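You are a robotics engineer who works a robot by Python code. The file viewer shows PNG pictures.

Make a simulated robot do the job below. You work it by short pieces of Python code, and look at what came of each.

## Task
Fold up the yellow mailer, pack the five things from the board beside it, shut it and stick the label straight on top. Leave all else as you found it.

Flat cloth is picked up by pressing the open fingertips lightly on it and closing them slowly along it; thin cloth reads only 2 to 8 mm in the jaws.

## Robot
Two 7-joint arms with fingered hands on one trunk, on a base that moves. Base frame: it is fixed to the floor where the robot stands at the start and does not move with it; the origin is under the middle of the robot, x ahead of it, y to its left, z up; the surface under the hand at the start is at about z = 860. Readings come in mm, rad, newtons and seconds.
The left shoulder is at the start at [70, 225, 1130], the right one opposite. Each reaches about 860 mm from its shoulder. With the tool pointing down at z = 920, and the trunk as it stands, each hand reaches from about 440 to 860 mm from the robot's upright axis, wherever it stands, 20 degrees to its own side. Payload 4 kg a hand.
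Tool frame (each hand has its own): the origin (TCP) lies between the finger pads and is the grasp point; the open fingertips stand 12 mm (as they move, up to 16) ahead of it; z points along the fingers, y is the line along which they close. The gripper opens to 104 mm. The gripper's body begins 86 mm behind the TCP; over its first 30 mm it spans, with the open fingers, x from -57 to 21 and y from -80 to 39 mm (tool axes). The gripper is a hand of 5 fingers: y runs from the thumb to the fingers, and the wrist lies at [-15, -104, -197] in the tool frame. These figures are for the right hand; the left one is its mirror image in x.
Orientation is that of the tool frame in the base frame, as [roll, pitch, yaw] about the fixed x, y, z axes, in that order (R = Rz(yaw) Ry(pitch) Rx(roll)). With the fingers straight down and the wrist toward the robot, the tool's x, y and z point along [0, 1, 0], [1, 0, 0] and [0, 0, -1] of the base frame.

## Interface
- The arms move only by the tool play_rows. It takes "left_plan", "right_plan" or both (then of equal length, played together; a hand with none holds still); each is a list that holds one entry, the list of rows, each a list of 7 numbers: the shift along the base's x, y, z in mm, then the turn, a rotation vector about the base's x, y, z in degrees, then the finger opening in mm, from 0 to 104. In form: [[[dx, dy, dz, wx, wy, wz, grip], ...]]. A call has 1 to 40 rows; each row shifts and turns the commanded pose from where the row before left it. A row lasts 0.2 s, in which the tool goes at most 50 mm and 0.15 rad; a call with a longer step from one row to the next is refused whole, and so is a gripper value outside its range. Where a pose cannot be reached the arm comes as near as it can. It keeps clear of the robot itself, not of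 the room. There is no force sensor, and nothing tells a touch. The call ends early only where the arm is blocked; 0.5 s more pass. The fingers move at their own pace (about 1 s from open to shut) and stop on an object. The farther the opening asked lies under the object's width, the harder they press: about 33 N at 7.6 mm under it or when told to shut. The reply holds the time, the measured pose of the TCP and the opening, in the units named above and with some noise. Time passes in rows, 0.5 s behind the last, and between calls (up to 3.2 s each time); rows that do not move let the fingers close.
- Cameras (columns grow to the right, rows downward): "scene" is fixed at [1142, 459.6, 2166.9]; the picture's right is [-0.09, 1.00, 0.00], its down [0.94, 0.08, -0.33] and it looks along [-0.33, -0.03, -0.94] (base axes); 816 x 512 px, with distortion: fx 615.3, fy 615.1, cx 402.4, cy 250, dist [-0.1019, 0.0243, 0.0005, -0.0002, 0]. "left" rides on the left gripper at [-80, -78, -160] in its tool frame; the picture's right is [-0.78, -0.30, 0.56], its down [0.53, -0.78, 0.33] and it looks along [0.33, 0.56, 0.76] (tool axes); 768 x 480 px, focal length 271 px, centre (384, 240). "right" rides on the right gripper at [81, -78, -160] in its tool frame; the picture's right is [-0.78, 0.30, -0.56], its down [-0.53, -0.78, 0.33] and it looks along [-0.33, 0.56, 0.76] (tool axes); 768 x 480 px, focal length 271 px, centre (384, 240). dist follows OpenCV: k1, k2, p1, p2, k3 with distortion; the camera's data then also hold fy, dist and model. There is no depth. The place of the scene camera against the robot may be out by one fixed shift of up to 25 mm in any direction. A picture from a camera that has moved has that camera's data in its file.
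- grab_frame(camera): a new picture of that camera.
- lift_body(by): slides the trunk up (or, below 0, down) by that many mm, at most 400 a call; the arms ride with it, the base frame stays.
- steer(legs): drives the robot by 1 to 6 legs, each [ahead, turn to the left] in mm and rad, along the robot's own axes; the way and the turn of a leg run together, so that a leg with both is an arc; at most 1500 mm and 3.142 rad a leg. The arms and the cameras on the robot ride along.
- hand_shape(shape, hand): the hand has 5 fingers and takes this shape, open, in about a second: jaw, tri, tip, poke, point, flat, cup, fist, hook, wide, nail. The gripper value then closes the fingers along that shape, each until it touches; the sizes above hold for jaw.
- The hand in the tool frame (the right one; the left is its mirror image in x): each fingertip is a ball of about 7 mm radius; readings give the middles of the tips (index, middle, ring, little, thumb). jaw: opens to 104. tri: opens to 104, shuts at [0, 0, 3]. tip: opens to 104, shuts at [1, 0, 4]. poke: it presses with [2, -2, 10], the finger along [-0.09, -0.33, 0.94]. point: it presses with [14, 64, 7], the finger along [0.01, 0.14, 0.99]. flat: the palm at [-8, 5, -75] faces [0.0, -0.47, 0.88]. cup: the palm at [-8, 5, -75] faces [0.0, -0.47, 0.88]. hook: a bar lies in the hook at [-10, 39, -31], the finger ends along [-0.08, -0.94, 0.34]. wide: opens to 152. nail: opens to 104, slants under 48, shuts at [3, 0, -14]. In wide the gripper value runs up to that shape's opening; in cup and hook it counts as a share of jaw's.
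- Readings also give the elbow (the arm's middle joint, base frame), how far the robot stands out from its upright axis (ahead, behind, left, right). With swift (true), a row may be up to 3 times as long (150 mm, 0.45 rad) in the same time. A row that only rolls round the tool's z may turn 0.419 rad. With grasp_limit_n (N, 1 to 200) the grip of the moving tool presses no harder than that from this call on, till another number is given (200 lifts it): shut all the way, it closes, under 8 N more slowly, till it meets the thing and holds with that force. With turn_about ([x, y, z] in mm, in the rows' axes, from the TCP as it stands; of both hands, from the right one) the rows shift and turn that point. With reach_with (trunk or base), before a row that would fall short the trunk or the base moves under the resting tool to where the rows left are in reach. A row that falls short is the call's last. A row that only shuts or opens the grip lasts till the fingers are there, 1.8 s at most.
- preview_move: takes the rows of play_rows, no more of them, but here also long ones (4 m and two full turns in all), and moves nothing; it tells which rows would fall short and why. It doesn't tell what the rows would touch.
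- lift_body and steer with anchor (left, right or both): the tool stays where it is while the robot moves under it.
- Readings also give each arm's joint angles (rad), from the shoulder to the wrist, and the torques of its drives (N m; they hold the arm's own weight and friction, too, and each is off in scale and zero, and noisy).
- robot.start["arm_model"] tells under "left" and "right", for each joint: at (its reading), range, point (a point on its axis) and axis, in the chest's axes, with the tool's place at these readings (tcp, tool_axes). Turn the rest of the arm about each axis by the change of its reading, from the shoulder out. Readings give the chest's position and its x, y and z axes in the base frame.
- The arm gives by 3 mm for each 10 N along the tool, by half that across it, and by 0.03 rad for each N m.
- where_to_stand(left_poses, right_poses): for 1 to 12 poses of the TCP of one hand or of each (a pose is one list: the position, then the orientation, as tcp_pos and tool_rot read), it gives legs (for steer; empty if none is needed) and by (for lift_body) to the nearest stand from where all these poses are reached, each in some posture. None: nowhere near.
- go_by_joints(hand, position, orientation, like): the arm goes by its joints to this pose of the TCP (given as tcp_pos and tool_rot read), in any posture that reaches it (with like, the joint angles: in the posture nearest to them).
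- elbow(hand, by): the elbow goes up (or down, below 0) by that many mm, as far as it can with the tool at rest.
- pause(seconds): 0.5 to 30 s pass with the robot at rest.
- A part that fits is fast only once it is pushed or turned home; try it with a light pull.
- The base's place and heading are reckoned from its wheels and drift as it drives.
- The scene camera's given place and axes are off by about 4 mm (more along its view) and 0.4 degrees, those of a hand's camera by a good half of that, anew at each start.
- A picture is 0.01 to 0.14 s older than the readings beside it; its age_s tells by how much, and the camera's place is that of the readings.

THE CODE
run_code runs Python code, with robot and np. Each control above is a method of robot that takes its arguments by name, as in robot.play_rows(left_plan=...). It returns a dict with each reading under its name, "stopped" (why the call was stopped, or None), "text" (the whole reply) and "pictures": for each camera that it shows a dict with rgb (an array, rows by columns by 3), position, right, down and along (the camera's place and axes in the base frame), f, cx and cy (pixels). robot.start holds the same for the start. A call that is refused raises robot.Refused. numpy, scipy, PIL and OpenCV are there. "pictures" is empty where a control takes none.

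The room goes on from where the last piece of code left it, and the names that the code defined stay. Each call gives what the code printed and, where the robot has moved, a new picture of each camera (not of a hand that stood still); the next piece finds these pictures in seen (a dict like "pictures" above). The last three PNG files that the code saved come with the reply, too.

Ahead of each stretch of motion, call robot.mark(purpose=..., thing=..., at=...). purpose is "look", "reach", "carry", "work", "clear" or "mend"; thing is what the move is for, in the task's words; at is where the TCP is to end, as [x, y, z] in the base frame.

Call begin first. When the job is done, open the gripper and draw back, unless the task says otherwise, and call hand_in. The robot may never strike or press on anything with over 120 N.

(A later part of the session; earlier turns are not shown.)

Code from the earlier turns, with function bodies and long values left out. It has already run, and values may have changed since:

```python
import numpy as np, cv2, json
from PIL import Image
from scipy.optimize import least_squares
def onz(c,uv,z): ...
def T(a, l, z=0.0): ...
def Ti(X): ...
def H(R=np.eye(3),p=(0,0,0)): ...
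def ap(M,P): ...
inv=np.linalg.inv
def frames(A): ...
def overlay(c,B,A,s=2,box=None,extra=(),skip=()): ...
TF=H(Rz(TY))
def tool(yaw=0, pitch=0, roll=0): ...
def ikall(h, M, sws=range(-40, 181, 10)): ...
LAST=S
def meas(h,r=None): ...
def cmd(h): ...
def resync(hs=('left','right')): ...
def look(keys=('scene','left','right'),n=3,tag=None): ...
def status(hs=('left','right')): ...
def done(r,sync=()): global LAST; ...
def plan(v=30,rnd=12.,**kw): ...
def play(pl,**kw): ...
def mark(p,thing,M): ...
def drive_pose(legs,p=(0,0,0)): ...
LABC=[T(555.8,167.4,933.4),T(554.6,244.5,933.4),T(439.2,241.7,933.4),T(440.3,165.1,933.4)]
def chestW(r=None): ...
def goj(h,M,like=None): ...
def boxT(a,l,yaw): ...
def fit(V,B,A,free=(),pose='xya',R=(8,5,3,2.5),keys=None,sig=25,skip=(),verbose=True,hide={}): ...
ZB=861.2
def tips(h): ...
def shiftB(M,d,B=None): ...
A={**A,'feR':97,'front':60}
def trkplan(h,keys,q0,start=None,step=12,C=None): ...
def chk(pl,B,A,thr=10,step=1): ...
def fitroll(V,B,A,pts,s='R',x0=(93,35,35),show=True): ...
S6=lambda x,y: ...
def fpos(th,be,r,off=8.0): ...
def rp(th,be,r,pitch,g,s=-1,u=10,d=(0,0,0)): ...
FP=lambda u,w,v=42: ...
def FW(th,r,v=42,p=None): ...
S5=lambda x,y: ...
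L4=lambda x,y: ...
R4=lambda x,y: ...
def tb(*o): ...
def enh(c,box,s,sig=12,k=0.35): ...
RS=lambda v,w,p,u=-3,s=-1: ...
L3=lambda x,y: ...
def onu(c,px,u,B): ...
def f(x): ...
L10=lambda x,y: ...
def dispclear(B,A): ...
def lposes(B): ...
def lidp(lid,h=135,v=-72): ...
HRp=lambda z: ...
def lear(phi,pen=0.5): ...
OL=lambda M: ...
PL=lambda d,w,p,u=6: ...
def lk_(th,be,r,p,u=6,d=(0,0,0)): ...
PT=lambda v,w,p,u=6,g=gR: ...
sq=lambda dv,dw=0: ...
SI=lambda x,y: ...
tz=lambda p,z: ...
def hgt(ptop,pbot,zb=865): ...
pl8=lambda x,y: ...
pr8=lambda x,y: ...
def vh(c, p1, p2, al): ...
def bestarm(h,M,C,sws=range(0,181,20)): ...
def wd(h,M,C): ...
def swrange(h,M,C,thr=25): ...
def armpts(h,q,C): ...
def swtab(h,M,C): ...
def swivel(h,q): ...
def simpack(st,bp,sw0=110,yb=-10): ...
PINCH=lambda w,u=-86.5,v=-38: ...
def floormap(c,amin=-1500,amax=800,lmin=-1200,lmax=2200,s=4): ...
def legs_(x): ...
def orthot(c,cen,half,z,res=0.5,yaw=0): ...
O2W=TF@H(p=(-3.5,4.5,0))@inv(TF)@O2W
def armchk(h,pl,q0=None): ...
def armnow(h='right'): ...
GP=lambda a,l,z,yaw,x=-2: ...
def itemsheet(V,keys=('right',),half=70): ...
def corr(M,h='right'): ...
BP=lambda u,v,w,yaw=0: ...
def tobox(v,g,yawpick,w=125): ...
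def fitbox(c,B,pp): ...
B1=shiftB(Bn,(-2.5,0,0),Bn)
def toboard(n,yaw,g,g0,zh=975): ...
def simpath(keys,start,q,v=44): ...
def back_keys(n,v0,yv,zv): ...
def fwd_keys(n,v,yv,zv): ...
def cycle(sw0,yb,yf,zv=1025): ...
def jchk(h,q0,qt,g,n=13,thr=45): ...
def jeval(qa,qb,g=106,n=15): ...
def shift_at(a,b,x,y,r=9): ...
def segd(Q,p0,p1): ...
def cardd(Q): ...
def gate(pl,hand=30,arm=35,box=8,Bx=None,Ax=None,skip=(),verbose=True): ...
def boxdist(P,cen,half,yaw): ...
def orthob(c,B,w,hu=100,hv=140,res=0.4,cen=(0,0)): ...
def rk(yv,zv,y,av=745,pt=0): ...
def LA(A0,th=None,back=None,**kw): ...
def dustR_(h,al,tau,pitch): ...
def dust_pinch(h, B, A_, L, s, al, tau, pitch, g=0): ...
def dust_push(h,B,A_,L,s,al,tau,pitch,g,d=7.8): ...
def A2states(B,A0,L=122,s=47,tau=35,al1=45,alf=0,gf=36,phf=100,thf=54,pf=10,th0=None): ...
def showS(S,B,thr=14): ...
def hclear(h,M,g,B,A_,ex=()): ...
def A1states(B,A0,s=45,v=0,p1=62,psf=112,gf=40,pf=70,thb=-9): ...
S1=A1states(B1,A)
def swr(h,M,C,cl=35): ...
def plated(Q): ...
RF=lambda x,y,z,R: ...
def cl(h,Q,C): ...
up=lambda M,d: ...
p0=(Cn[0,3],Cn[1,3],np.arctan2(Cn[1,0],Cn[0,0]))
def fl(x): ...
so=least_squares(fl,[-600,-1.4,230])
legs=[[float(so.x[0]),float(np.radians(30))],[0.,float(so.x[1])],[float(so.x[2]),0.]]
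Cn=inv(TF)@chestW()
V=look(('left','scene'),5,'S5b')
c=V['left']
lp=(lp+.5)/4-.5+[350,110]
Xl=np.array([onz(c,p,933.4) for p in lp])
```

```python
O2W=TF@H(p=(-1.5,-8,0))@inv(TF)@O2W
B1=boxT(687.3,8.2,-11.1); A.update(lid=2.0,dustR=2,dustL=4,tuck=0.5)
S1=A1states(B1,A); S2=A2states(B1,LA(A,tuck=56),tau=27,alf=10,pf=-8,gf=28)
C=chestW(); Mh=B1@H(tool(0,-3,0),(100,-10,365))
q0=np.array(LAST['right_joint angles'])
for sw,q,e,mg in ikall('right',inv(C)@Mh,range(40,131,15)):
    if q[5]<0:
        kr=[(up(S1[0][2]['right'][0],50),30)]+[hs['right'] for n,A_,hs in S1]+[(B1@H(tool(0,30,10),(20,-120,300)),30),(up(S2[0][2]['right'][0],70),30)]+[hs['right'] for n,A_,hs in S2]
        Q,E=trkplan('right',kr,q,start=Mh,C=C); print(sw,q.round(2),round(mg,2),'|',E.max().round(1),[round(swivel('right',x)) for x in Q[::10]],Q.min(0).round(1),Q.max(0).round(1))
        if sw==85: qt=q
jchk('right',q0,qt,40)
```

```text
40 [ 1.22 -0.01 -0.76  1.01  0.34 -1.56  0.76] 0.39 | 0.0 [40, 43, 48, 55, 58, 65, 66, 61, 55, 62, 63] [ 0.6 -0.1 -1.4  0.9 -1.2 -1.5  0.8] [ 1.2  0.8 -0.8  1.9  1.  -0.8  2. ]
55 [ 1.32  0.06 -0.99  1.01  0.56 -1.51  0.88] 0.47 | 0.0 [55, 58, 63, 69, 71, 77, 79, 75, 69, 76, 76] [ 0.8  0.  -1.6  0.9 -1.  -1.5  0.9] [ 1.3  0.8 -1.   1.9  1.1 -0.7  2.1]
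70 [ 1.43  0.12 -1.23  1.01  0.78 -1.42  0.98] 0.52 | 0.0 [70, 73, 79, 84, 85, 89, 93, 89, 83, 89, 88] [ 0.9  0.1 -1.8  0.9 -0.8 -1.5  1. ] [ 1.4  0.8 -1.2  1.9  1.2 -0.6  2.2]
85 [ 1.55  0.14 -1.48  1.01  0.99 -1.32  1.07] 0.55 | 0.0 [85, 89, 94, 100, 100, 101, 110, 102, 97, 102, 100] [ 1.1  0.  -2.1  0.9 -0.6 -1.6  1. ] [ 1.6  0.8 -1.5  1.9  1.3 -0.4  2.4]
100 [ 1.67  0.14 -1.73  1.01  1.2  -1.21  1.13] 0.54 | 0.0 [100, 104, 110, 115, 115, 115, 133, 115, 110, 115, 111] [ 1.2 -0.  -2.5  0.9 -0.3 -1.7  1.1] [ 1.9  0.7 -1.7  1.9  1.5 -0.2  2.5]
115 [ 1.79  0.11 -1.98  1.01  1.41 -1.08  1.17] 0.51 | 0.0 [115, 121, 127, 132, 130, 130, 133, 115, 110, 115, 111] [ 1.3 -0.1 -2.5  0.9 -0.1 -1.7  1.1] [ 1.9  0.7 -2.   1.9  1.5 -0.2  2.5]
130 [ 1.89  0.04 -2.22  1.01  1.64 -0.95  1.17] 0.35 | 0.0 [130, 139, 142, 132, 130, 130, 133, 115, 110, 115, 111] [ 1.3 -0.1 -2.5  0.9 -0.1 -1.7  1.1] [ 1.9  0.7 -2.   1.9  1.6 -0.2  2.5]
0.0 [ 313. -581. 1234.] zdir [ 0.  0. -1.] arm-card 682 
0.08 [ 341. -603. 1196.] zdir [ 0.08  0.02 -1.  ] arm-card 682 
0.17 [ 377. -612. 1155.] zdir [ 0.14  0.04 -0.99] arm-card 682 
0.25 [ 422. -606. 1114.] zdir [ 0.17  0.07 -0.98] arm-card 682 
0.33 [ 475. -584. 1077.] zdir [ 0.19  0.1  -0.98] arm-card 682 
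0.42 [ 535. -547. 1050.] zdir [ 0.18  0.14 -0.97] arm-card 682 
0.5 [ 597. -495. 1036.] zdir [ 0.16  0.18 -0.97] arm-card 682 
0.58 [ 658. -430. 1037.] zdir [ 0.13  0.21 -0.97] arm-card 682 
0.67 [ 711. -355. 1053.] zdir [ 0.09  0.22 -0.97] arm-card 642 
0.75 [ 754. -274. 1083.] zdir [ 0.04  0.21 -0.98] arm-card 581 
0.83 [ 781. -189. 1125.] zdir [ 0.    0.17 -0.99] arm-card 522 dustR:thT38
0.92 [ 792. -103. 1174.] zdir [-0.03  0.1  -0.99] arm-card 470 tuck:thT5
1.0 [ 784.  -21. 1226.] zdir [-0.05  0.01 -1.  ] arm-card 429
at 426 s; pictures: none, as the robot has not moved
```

```python
Mg=B1@H(tool(-5,0,0),(-10,-130,350))
for sw,q,e,mg in ikall('right',inv(C)@Mg,(60,70,80,90)):
    if q[5]<0:
        kr=[(up(S1[0][2]['right'][0],50),30)]+[hs['right'] for n,A_,hs in S1]+[(B1@H(tool(0,30,10),(20,-120,300)),30),(up(S2[0][2]['right'][0],70),30)]+[hs['right'] for n,A_,hs in S2]
        Q,E=trkplan('right',kr,q,start=Mg,C=C); print(sw,q.round(2),round(mg,2),'|',E.max().round(1),[round(swivel('right',x)) for x in Q[::10]],Q.min(0).round(1),Q.max(0).round(1))
        if sw==70: qt=q
jchk('right',q0,qt,40,thr=90)
```

```text
60 [ 1.09  0.51 -0.99  1.83  0.58 -1.78  1.17] 0.23 | 0.0 [60, 58, 59, 65, 71, 73, 78, 82, 79, 72, 76, 78] [ 0.8  0.  -1.6  0.9 -1.  -1.8  0.9] [ 1.3  0.8 -1.   1.9  1.1 -0.7  2.1]
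70 [ 1.23  0.58 -1.17  1.83  0.7  -1.69  1.28] 0.32 | 0.0 [70, 68, 69, 75, 81, 82, 86, 91, 88, 81, 85, 86] [ 0.9  0.1 -1.8  0.9 -0.8 -1.7  1. ] [ 1.4  0.8 -1.2  1.9  1.2 -0.6  2.2]
80 [ 1.39  0.62 -1.37  1.83  0.81 -1.59  1.39] 0.41 | 0.0 [80, 78, 79, 85, 91, 92, 94, 100, 98, 90, 94, 95] [ 1.   0.1 -1.9  0.9 -0.7 -1.6  1. ] [ 1.5  0.8 -1.4  1.9  1.3 -0.5  2.3]
90 [ 1.55  0.63 -1.58  1.83  0.91 -1.48  1.48] 0.52 | 0.0 [90, 89, 90, 96, 102, 103, 103, 113, 108, 100, 103, 103] [ 1.1  0.  -2.1  0.9 -0.5 -1.6  1.1] [ 1.6  0.8 -1.5  1.9  1.4 -0.4  2.4]
0.0 [ 313. -581. 1234.] zdir [ 0.  0. -1.] arm-card 682 
0.08 [ 338. -583. 1198.] zdir [ 0.05  0.01 -1.  ] arm-card 682 
0.17 [ 369. -576. 1165.] zdir [ 0.09  0.02 -1.  ] arm-card 682 
0.25 [ 405. -559. 1135.] zdir [ 0.11  0.03 -0.99] arm-card 682 
0.33 [ 444. -534. 1111.] zdir [ 0.13  0.05 -0.99] arm-card 682 
0.42 [ 484. -500. 1094.] zdir [ 0.13  0.07 -0.99] arm-card 682 
0.5 [ 525. -458. 1086.] zdir [ 0.12  0.09 -0.99] arm-card 682 
0.58 [ 564. -409. 1086.] zdir [ 0.11  0.1  -0.99] arm-card 682 
0.67 [ 598. -355. 1096.] zdir [ 0.09  0.11 -0.99] arm-card 635 
0.75 [ 626. -297. 1115.] zdir [ 0.07  0.11 -0.99] arm-card 587 
0.83 [ 645. -237. 1141.] zdir [ 0.04  0.09 -1.  ] arm-card 541 
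0.92 [ 654. -176. 1174.] zdir [ 0.02  0.05 -1.  ] arm-card 501 
1.0 [ 653. -117. 1211.] zdir [-0.  0. -1.] arm-card 468
at 426 s; pictures: none, as the robot has not moved
```

```python
qt=[q for sw,q,e,mg in ikall('right',inv(C)@Mg,(78,)) if q[5]<0][0]
Mr=up(S1[0][2]['right'][0],60); Ml=up(S2[0][2]['left'][0],95)
mark('reach',"mailer's tuck flap",Mr)
goj('right',Mg,like=qt); status()
pl=plan(v=40,right=[(Mr@H(p=(0,-10,-12)),36),(Mr,36)],left=[(B1@H(tool(10,0,-15),(30,220,350)),36),(Ml,36)])
chk(pl,B1,A,thr=40,step=2)
if gate(pl,box=20):
    play(pl); status()
V=look(tag='pre_tuck')
Image.fromarray(overlay(V['right'],B1,A,s=2)).save('a.png'); Image.fromarray(overlay(V['left'],B1,A,s=2)).save('b.png')
```

```text
t 430.1 stopped None
left T [ 524.2  228.8 1307.5] err [-0.5 -0.3  0.3] rot err [-0.  -0.1  0. ] grip 44.3 q [ 1.56  1.36 -1.3   2.29  1.53 -0.97  0.28] elbow [ 250.  572. 1420.]
right T [ 652.3 -116.7 1211.6] err [-0.4  0.6  0.4] rot err [ 0.2  0.2 -0. ] grip 40.6 q [ 1.38  0.61 -1.35  1.82  0.81 -1.6   1.37] elbow [ 404. -375. 1369.]
0  | r [  -4. -123.  350.]  | l [-187.  188.  440.] 
2  | r [ 19. -96. 352.]  | l [-125.  197.  414.] 
4  | r [ 45. -66. 355.]  | l [-57. 207. 386.] 
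6  | r [ 71. -37. 357.]  | l [ 11. 217. 358.] 
8  | r [ 96.  -8. 358.]  | l [ 69. 218. 313.] 
10  | r [111.   0. 347.] tuck:miT37 | l [102. 215. 280.] 
right arm-card 417 hand-card 367 disp 353 box (37, 'tuck:miT') ikerr 0.0 sw 77 q [ 1.47  0.07 -1.35  0.87  0.88 -1.32  0.98]
left arm-card 160 hand-card 156 disp 295 box (71, 'dustL:miT') ikerr 0.0 sw 74 q [ 1.29  0.46 -1.23  0.73  1.63 -0.89  0.15]
t 433.6 stopped None
left T [ 829.1  201.1 1140.3] err [-0.5  1.  -1.3] rot err [0.1 0.2 0.2] grip 36.1 q [ 1.3   0.46 -1.25  0.72  1.65 -0.89  0.16] elbow [ 451.  379. 1340.]
right T [ 797.4  -14.1 1208.2] err [ 1.1 -0.5  0.2] rot err [-0.  -0.1 -0.1] grip 36.6 q [ 1.46  0.07 -1.34  0.87  0.87 -1.32  0.97] elbow [ 464. -206. 1386.]
at 434 s; pictures: scene, right, left, a.png, b.png
```

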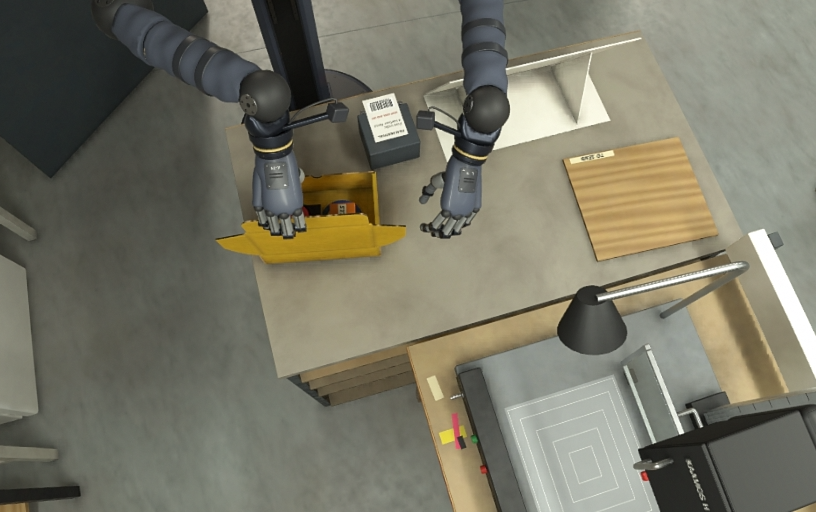

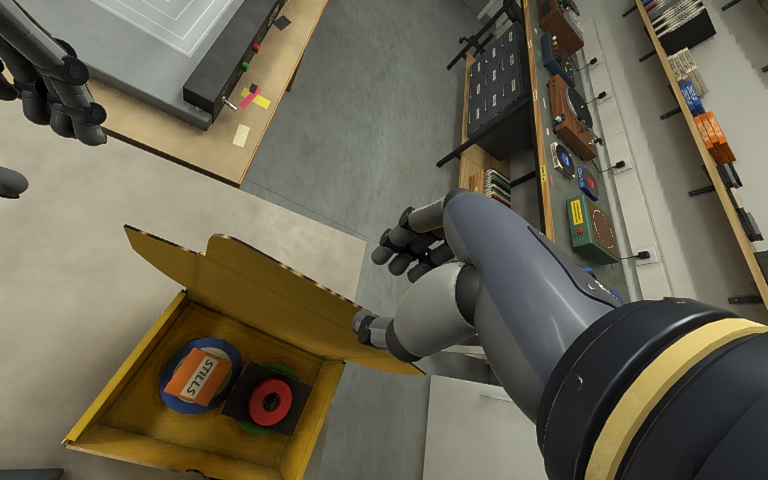

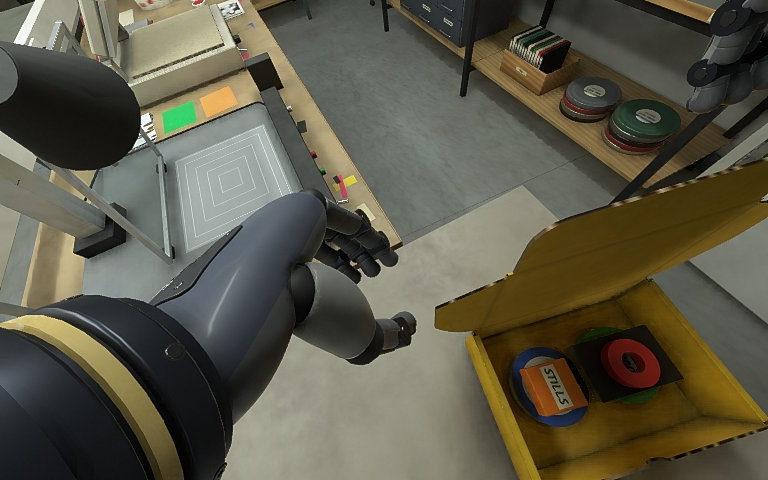

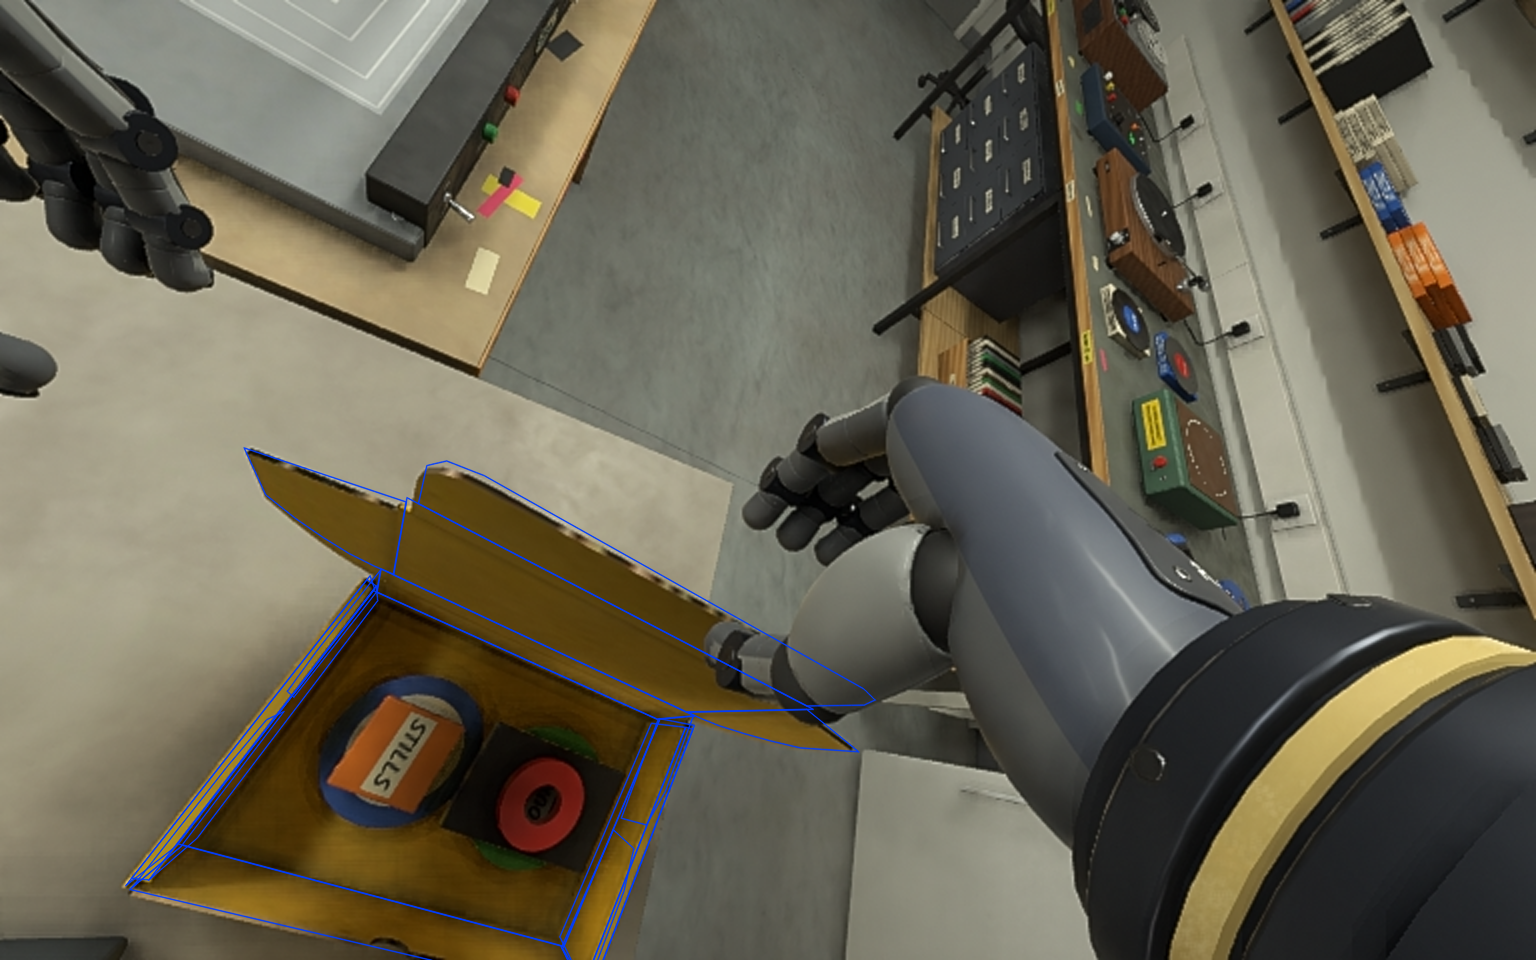

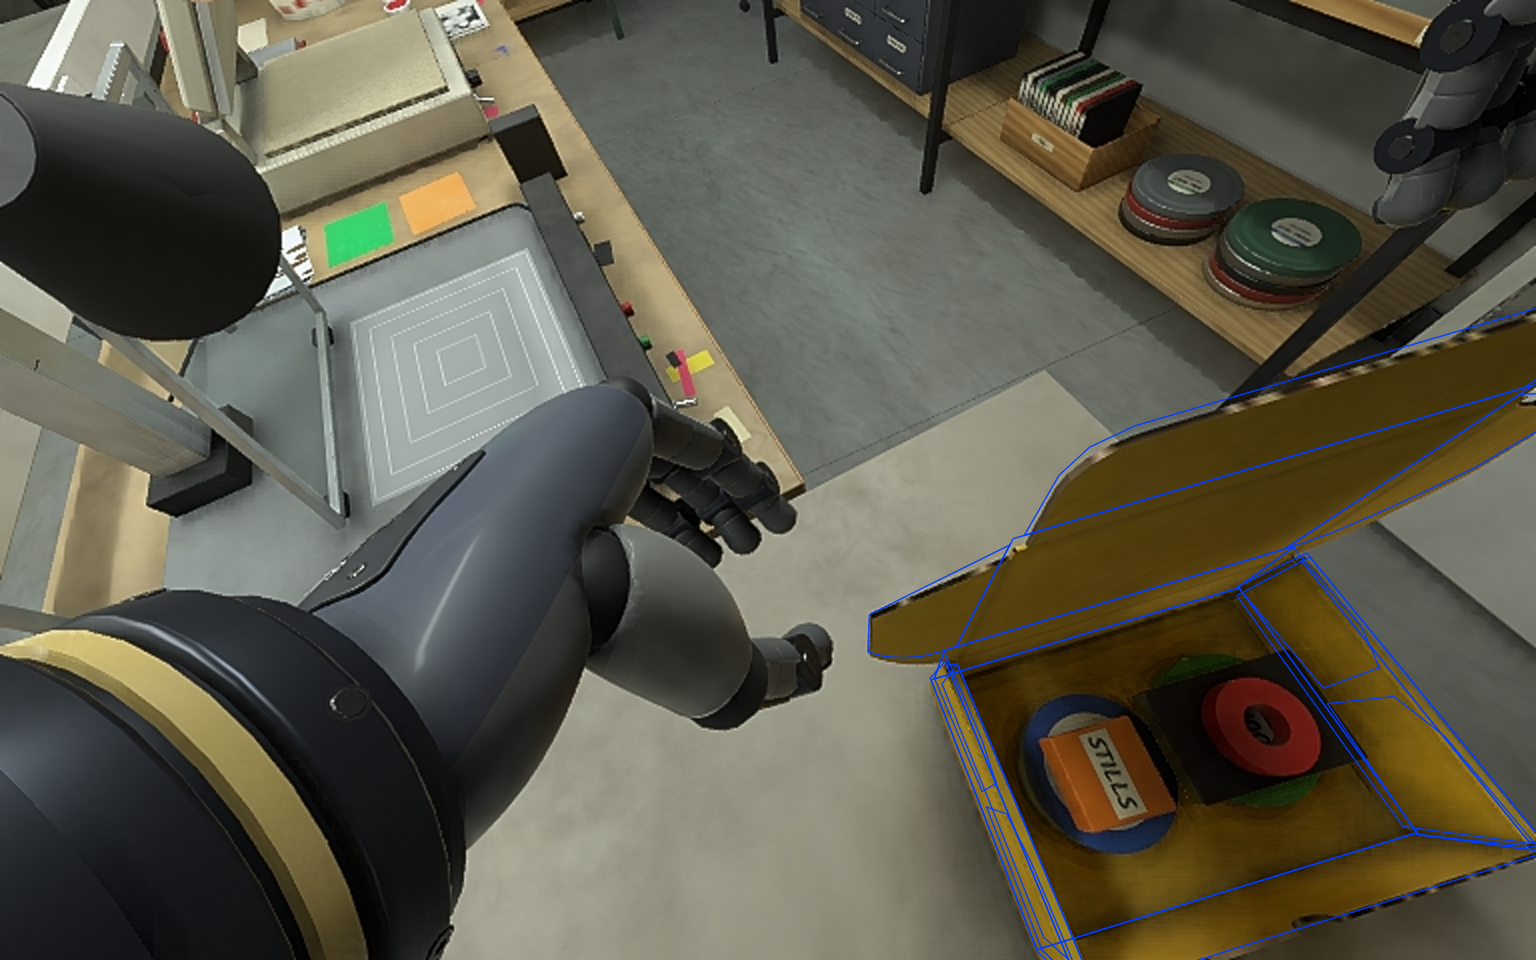

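```python
for ks in (['left'],['right'],['left','right'],['left','right','scene']):
    Bf,Af=fit(V,B1,A,free=('back','lid','dustR','dustL','tuck','front'),pose='xya',keys=ks)
Bf,Af=fit(V,B1,A,free=('back','lid','dustR','dustL','tuck','front'),pose='xyza',keys=['left','right'])
Image.fromarray(overlay(V['right'],Bf,Af,s=4,box=(50,200,440,480))).save('a.png'); Image.fromarray(overlay(V['left'],Bf,Af,s=4,box=(420,140,768,480))).save('b.png')
```

```text
box [684.4  10.5 861.2] rpy [  0.   0. -11.] {'back': '84.8±0.7', 'lid': '1.2±0.9', 'dustR': '-1.6±1.0', 'dustL': '0.7±1.0', 'tuck': '-0.9±0.7', 'front': '90.1±0.6'} n [('left', 220)] med 0.55
box [665.3  13.9 861.2] rpy [  0.    0.  -11.2] {'back': '68.5±0.8', 'lid': '17.2±0.9', 'dustR': '-2.1±1.3', 'dustL': '0.2±0.8', 'tuck': '-0.9±1.1', 'front': '105.2±0.5'} n [('right', 184)] med 0.52
box [684.2  10.4 861.2] rpy [  0.    0.  -11.2] {'back': '84.6±0.6', 'lid': '1.4±0.8', 'dustR': '-2.7±0.7', 'dustL': '-0.3±0.9', 'tuck': '-1.2±0.7', 'front': '90.6±0.5'} n [('left', 223), ('right', 174)] med 0.75
box [689.4   9.2 861.2] rpy [  0.   0. -11.] {'back': '88.9±0.6', 'lid': '-3.1±0.7', 'dustR': '-2.4±0.7', 'dustL': '-1.2±0.8', 'tuck': '-0.9±0.7', 'front': '86.5±0.4'} n [('left', 220), ('right', 167), ('scene', 317)] med 0.75
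box [684.1  10.3 861.2] rpy [  0.    0.  -11.2] {'back': '84.6±0.6', 'lid': '1.4±0.8', 'dustR': '-2.7±0.7', 'dustL': '0.0±1.0', 'tuck': '-1.1±0.7', 'front': '90.6±0.6'} n [('left', 224), ('right', 174)] med 0.76
at 434 s; pictures: a.png, b.png
```

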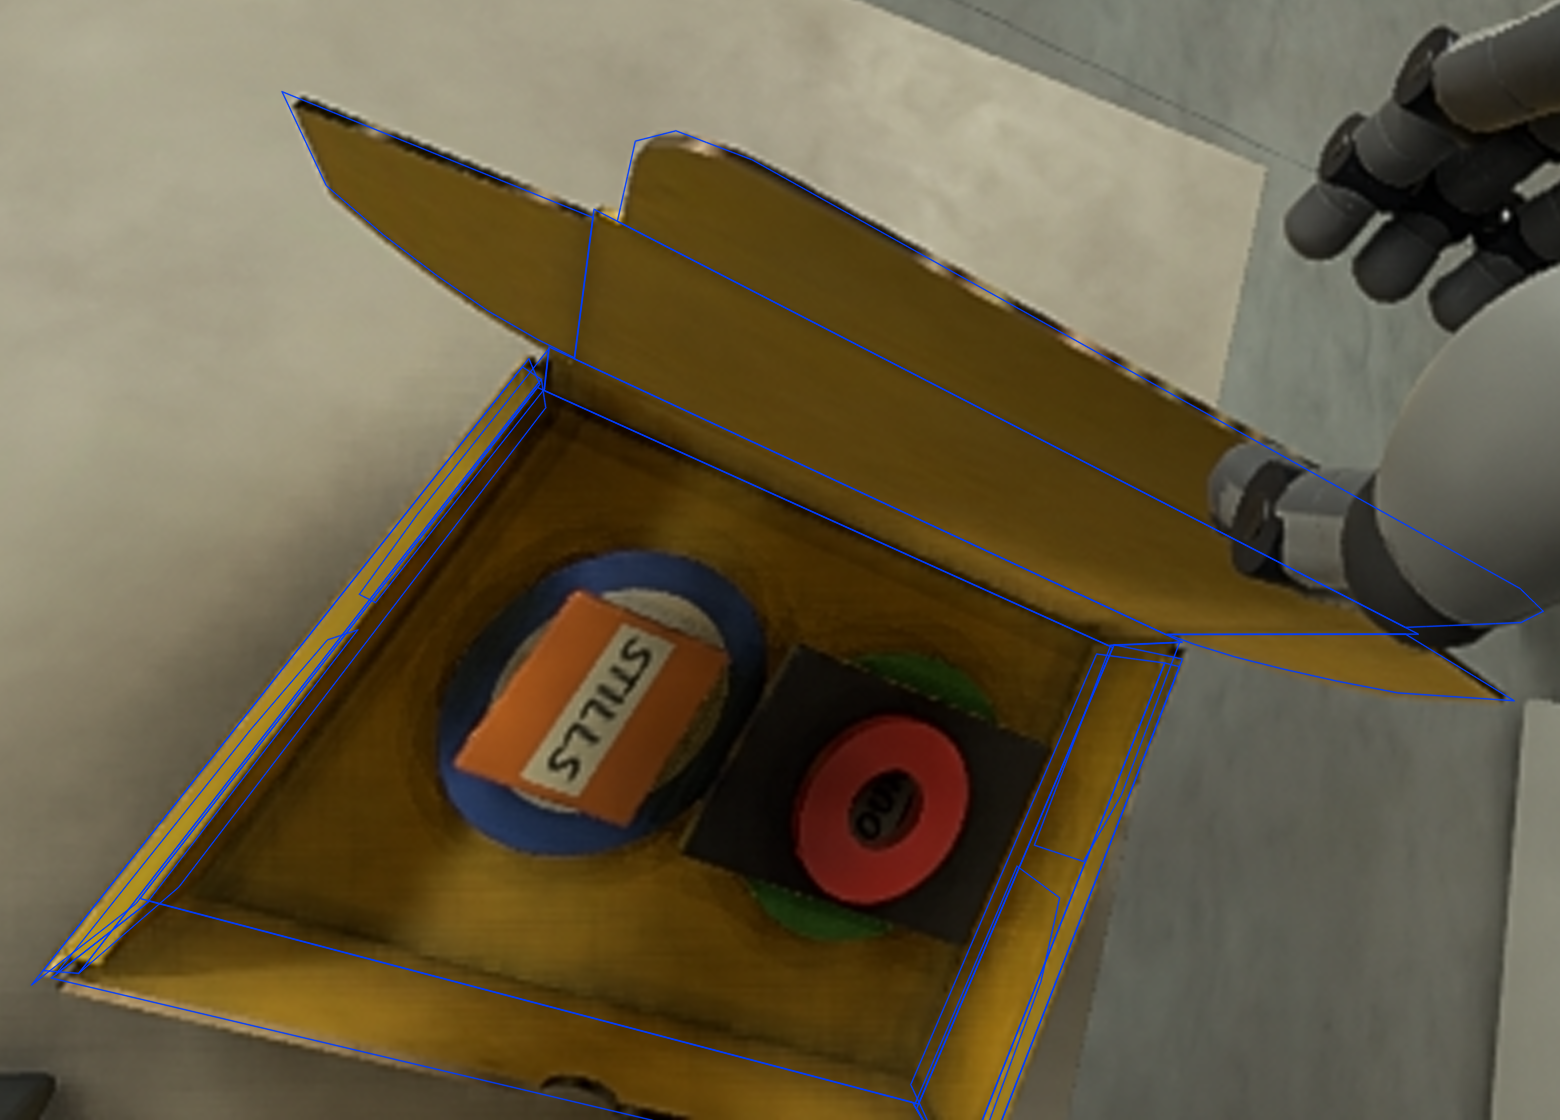

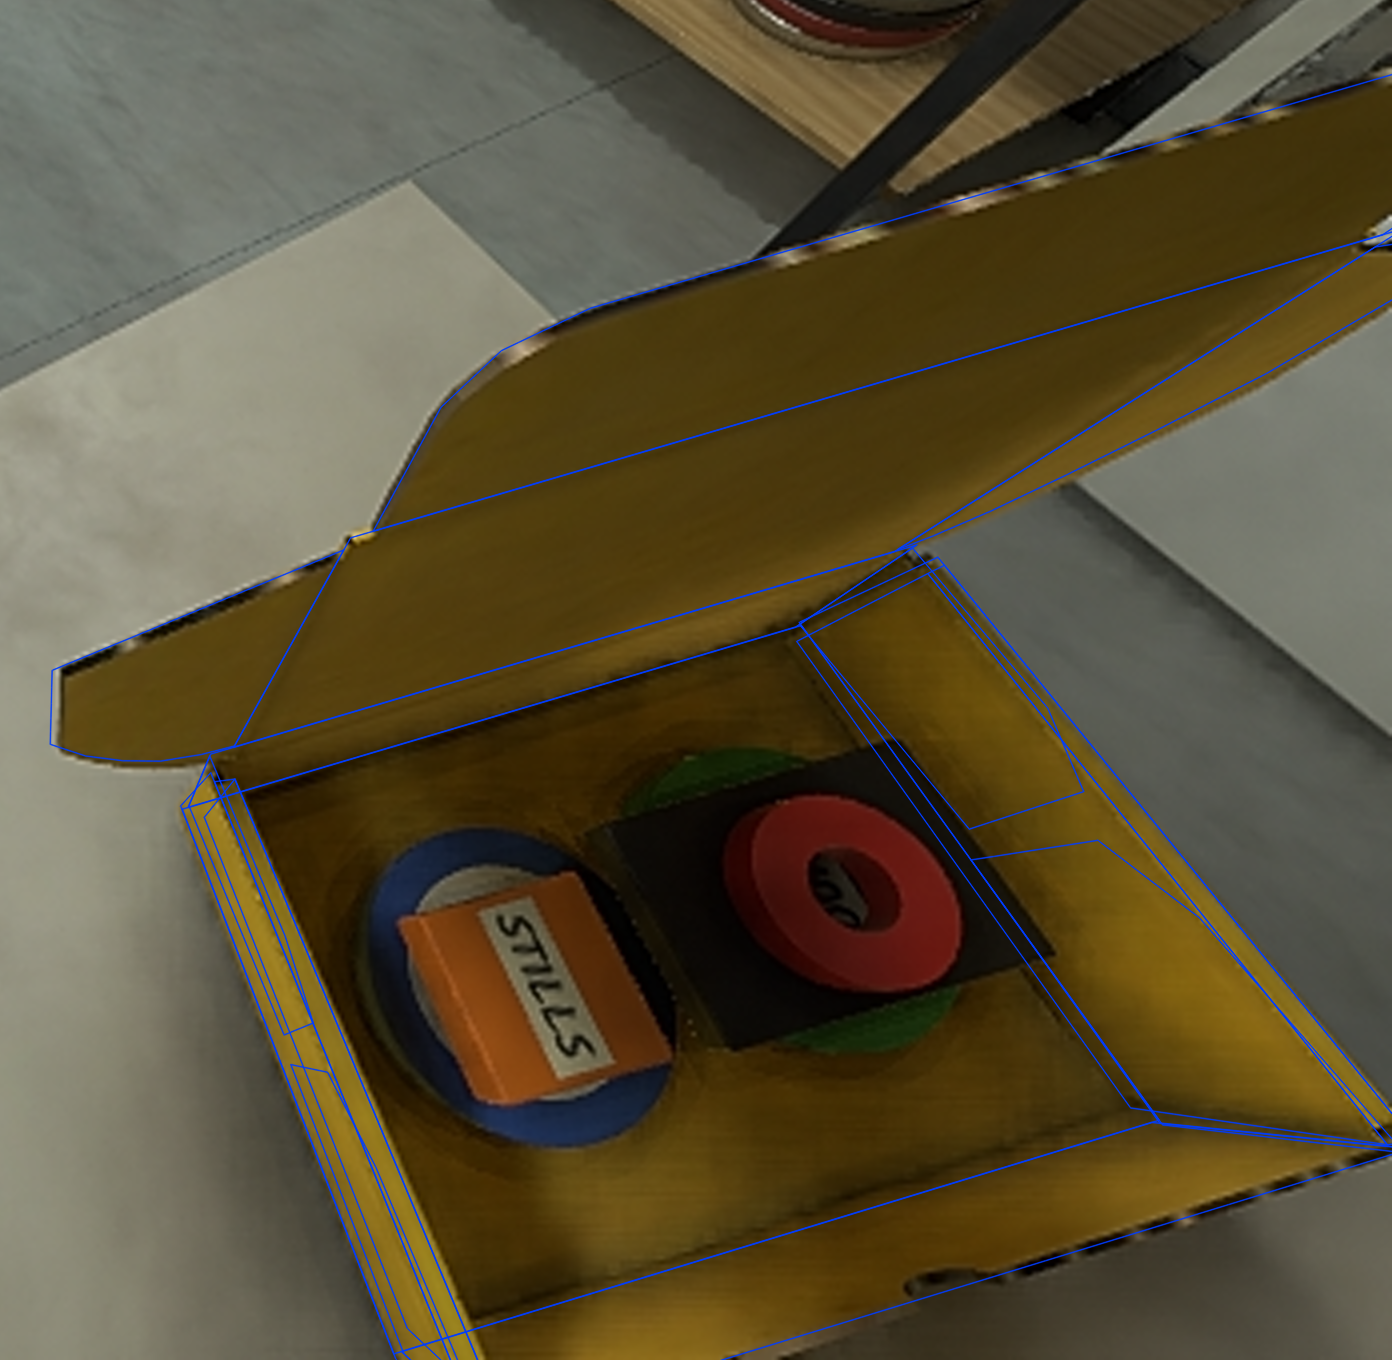

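```python
B2=Bf@H(p=(0.5,0,0)); B2[2,3]=ZB; A=dict(Af); A.update(front=89.3,back=85.0,lid=1.0)
S1=A1states(B2,A); M1=corr(S1[0][2]['right'][0])
pl=plan(v=22,right=[(up(M1,30),36),(M1,30)])
chk(pl,B2,A,thr=25)
mark('reach',"mailer's tuck flap",M1)
play(pl); play({'right':[(M1,0),(M1,0)]},grasp_limit_n=30); status(); print(np.array(LAST['right_fingertips']).round(1))
V=look(tag='tuck_pinch')
Bx,Ax=fit(V,B2,A,free=('lid','tuck'),pose='',keys=['left','right'])
print(ap(inv(B2@frames(Ax)['tuck']),tips('right')).round(1))
Image.fromarray(overlay(V['right'],B2,Ax,s=2)).save('a.png'); Image.fromarray(overlay(V['left'],B2,Ax,s=2)).save('b.png')
```

```text
0  | r [113.  -1. 340.] 
1  | r [110.   0. 325.] tuck:miT21
2  | r [108.   1. 309.] tuck:ixT15
3  | r [107.   1. 294.] tuck:ixT13
4  | r [106.   1. 287.] tuck:ixT13
t 437.5 stopped None
left T [ 829.4  201.2 1140.1] err [-0.2  1.2 -1.5] rot err [0.1 0.2 0.2] grip 36.1 q [ 1.29  0.46 -1.25  0.72  1.65 -0.88  0.15] elbow [ 448.  379. 1342.]
right T [ 787.3  -10.6 1146.5] err [-1.1 -1.3 -1.6] rot err [-0.1 -0.1  0.3] grip 0.0 q [ 1.37  0.06 -1.39  0.86  0.85 -1.25  1.01] elbow [ 459. -206. 1355.]
[[  6.    2.1   3.9]
 [-10.7   3.    3.3]
 [-28.    3.    1.2]
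 [-43.3   1.6 -12. ]
 [ -0.5  -9.1   3.8]]
box [684.6  10.2 861.2] rpy [  0.    0.  -11.2] {'lid': '2.7±0.1', 'tuck': '-1.3±0.6'} n [('left', 208), ('right', 168)] med 0.75
[[366.8   5.5  -6. ]
 [367.4 -11.2  -7. ]
 [369.5 -28.5  -7.2]
 [382.8 -43.8  -6.2]
 [367.2  -1.1   5.1]]
at 438 s; pictures: scene, right, a.png, b.png
```

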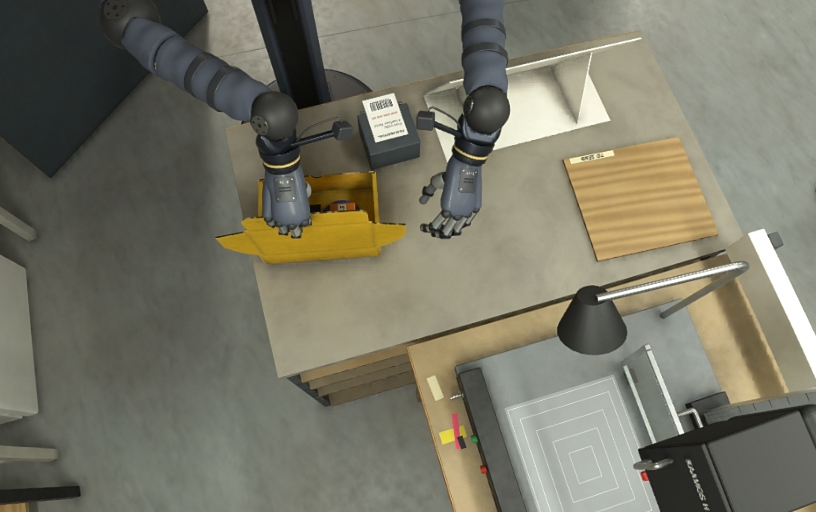

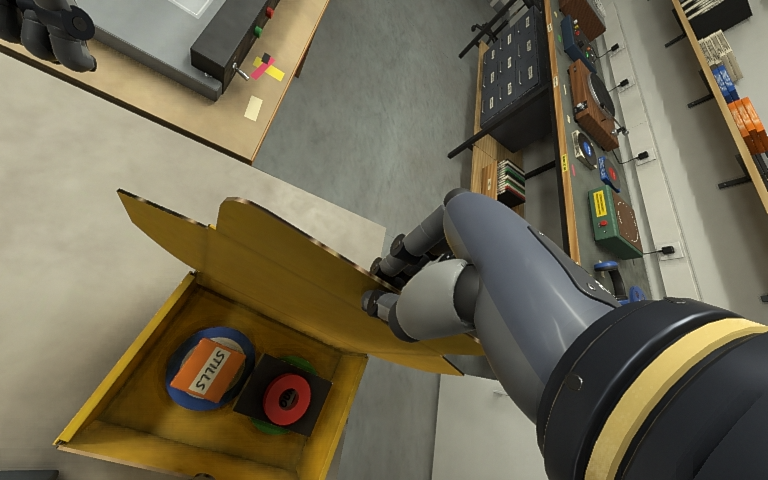

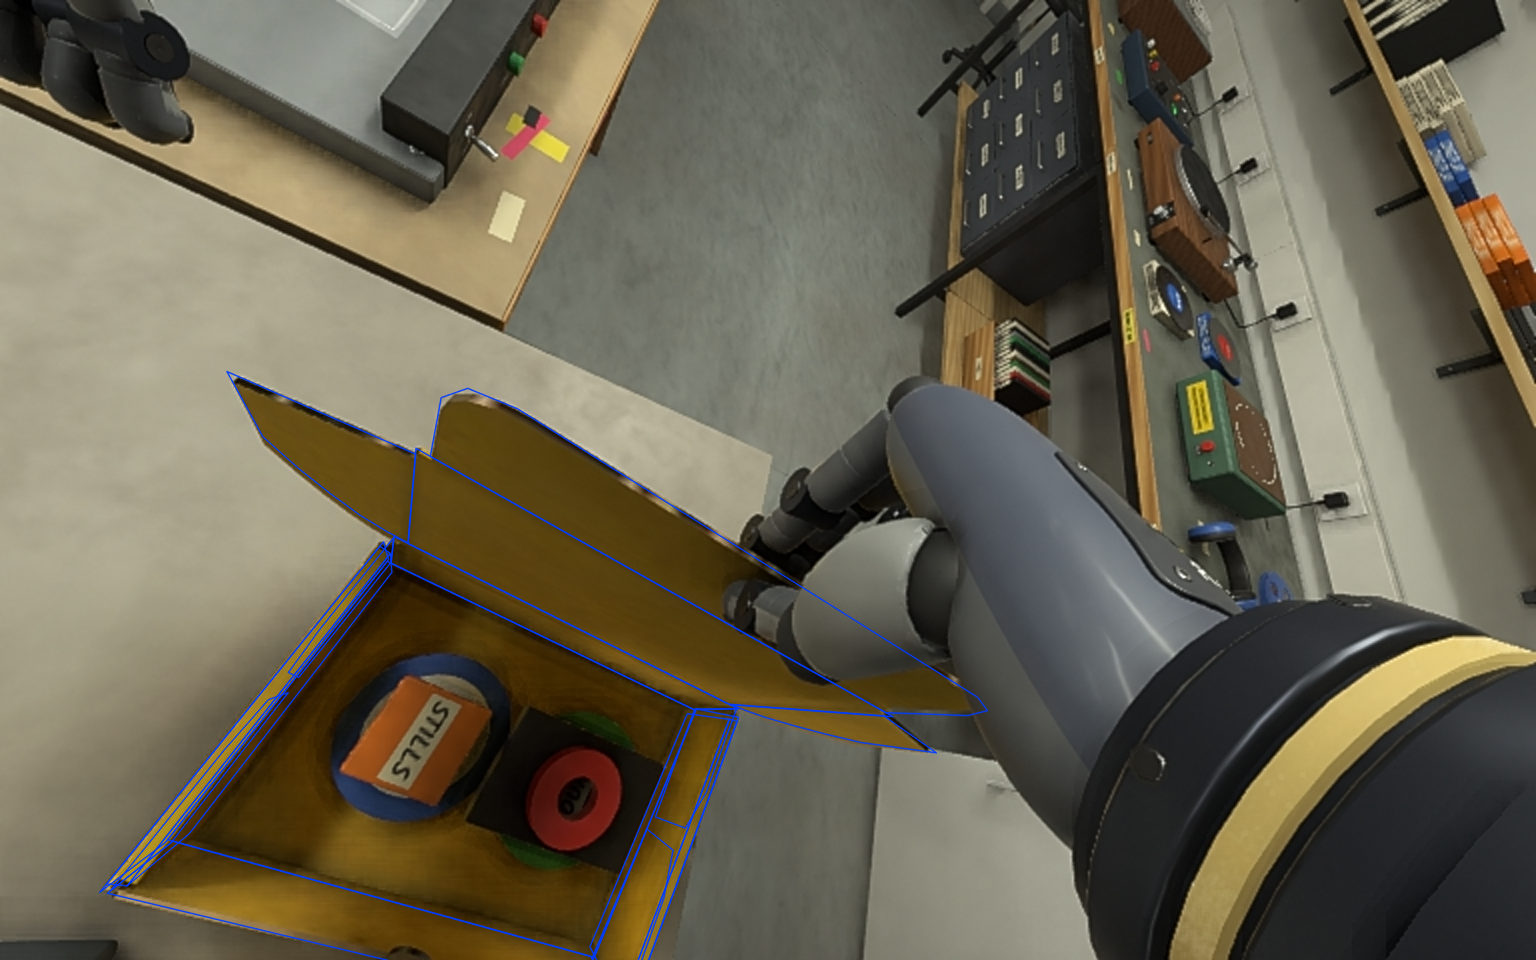

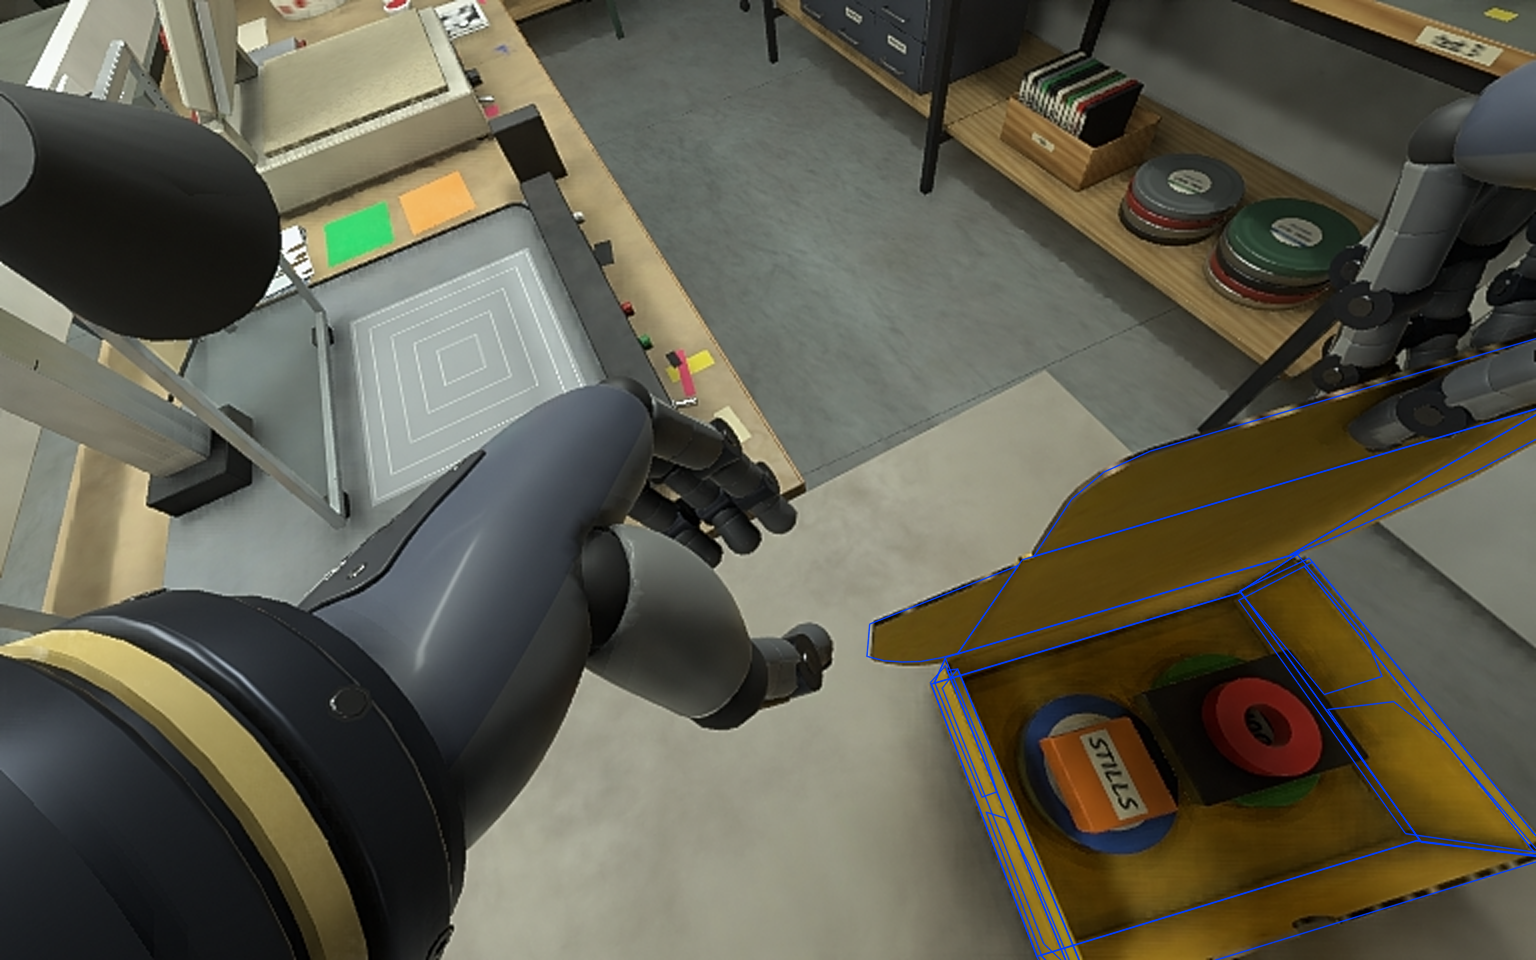

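```python
A=dict(Ax); th0=A['lid']+A['back']-90; Mrel=inv(B2@frames(A)['tuck'])@cmd('right')
keys=[]
for t in np.linspace(0,1,9)[1:]:
    A_=LA(A,th0+(-7-th0)*t,tuck=A['tuck']+(70-A['tuck'])*t); keys.append((B2@frames(A_)['tuck']@Mrel,0))
pl=plan(v=26,rnd=4,right=keys); print(len(pl['right']))
if gate(pl,box=5,Bx=B2,skip=('tuck','lid')):
    mark('work',"crease the mailer's tuck flap",keys[-1][0]); play(pl); status(); print(np.array(LAST['right_fingertips']).round(1))
V=look(tag='tuck_70')
Bx,Ax=fit(V,B2,A_,free=('lid','tuck'),pose='xya',keys=['left','right','scene'])
print(ap(inv(Bx@frames(Ax)['tuck']),tips('right')).round(1))
Image.fromarray(overlay(V['right'],Bx,Ax,s=2)).save('a.png'); Image.fromarray(overlay(V['left'],Bx,Ax,s=2)).save('b.png')
```

```text
13
right arm-card 256 hand-card 179 disp 174 box (88, 'dustR:liT') ikerr 0.0 sw 90 q [ 1.11  0.15 -1.86  1.28 -0.56 -1.52  2.03]
t 440.5 stopped None
left T [ 827.5  199.9 1141.1] err [-1.6 -0.6 -0.5] rot err [0.1 0.2 0.2] grip 36.1 q [ 1.29  0.46 -1.25  0.72  1.65 -0.89  0.16] elbow [ 448.  379. 1342.]
right T [ 753.2   -3.4 1129.8] err [-0.7 -0.8  4.1] rot err [-0.4 -0.2  0.5] grip 0.0 q [ 1.13  0.15 -1.88  1.29 -0.55 -1.52  2.03] elbow [ 426. -231. 1275.]
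[[  6.    2.1   3.9]
 [ -9.    3.5   3.5]
 [-28.    3.    1.2]
 [-42.4   4.3 -11. ]
 [  0.3  -8.8   2.7]]
box [689.    9.1 861.2] rpy [  0.    0.  -10.7] {'lid': '0.6±0.1', 'tuck': '59.1±0.2'} n [('left', 236), ('right', 54), ('scene', 336)] med 0.75
[[369.1   5.7  -4.8]
 [369.7  -9.3  -6.3]
 [372.  -28.3  -5.6]
 [384.3 -42.6  -5.5]
 [369.   -0.    6.1]]
at 441 s; pictures: scene, right, a.png, b.png
```

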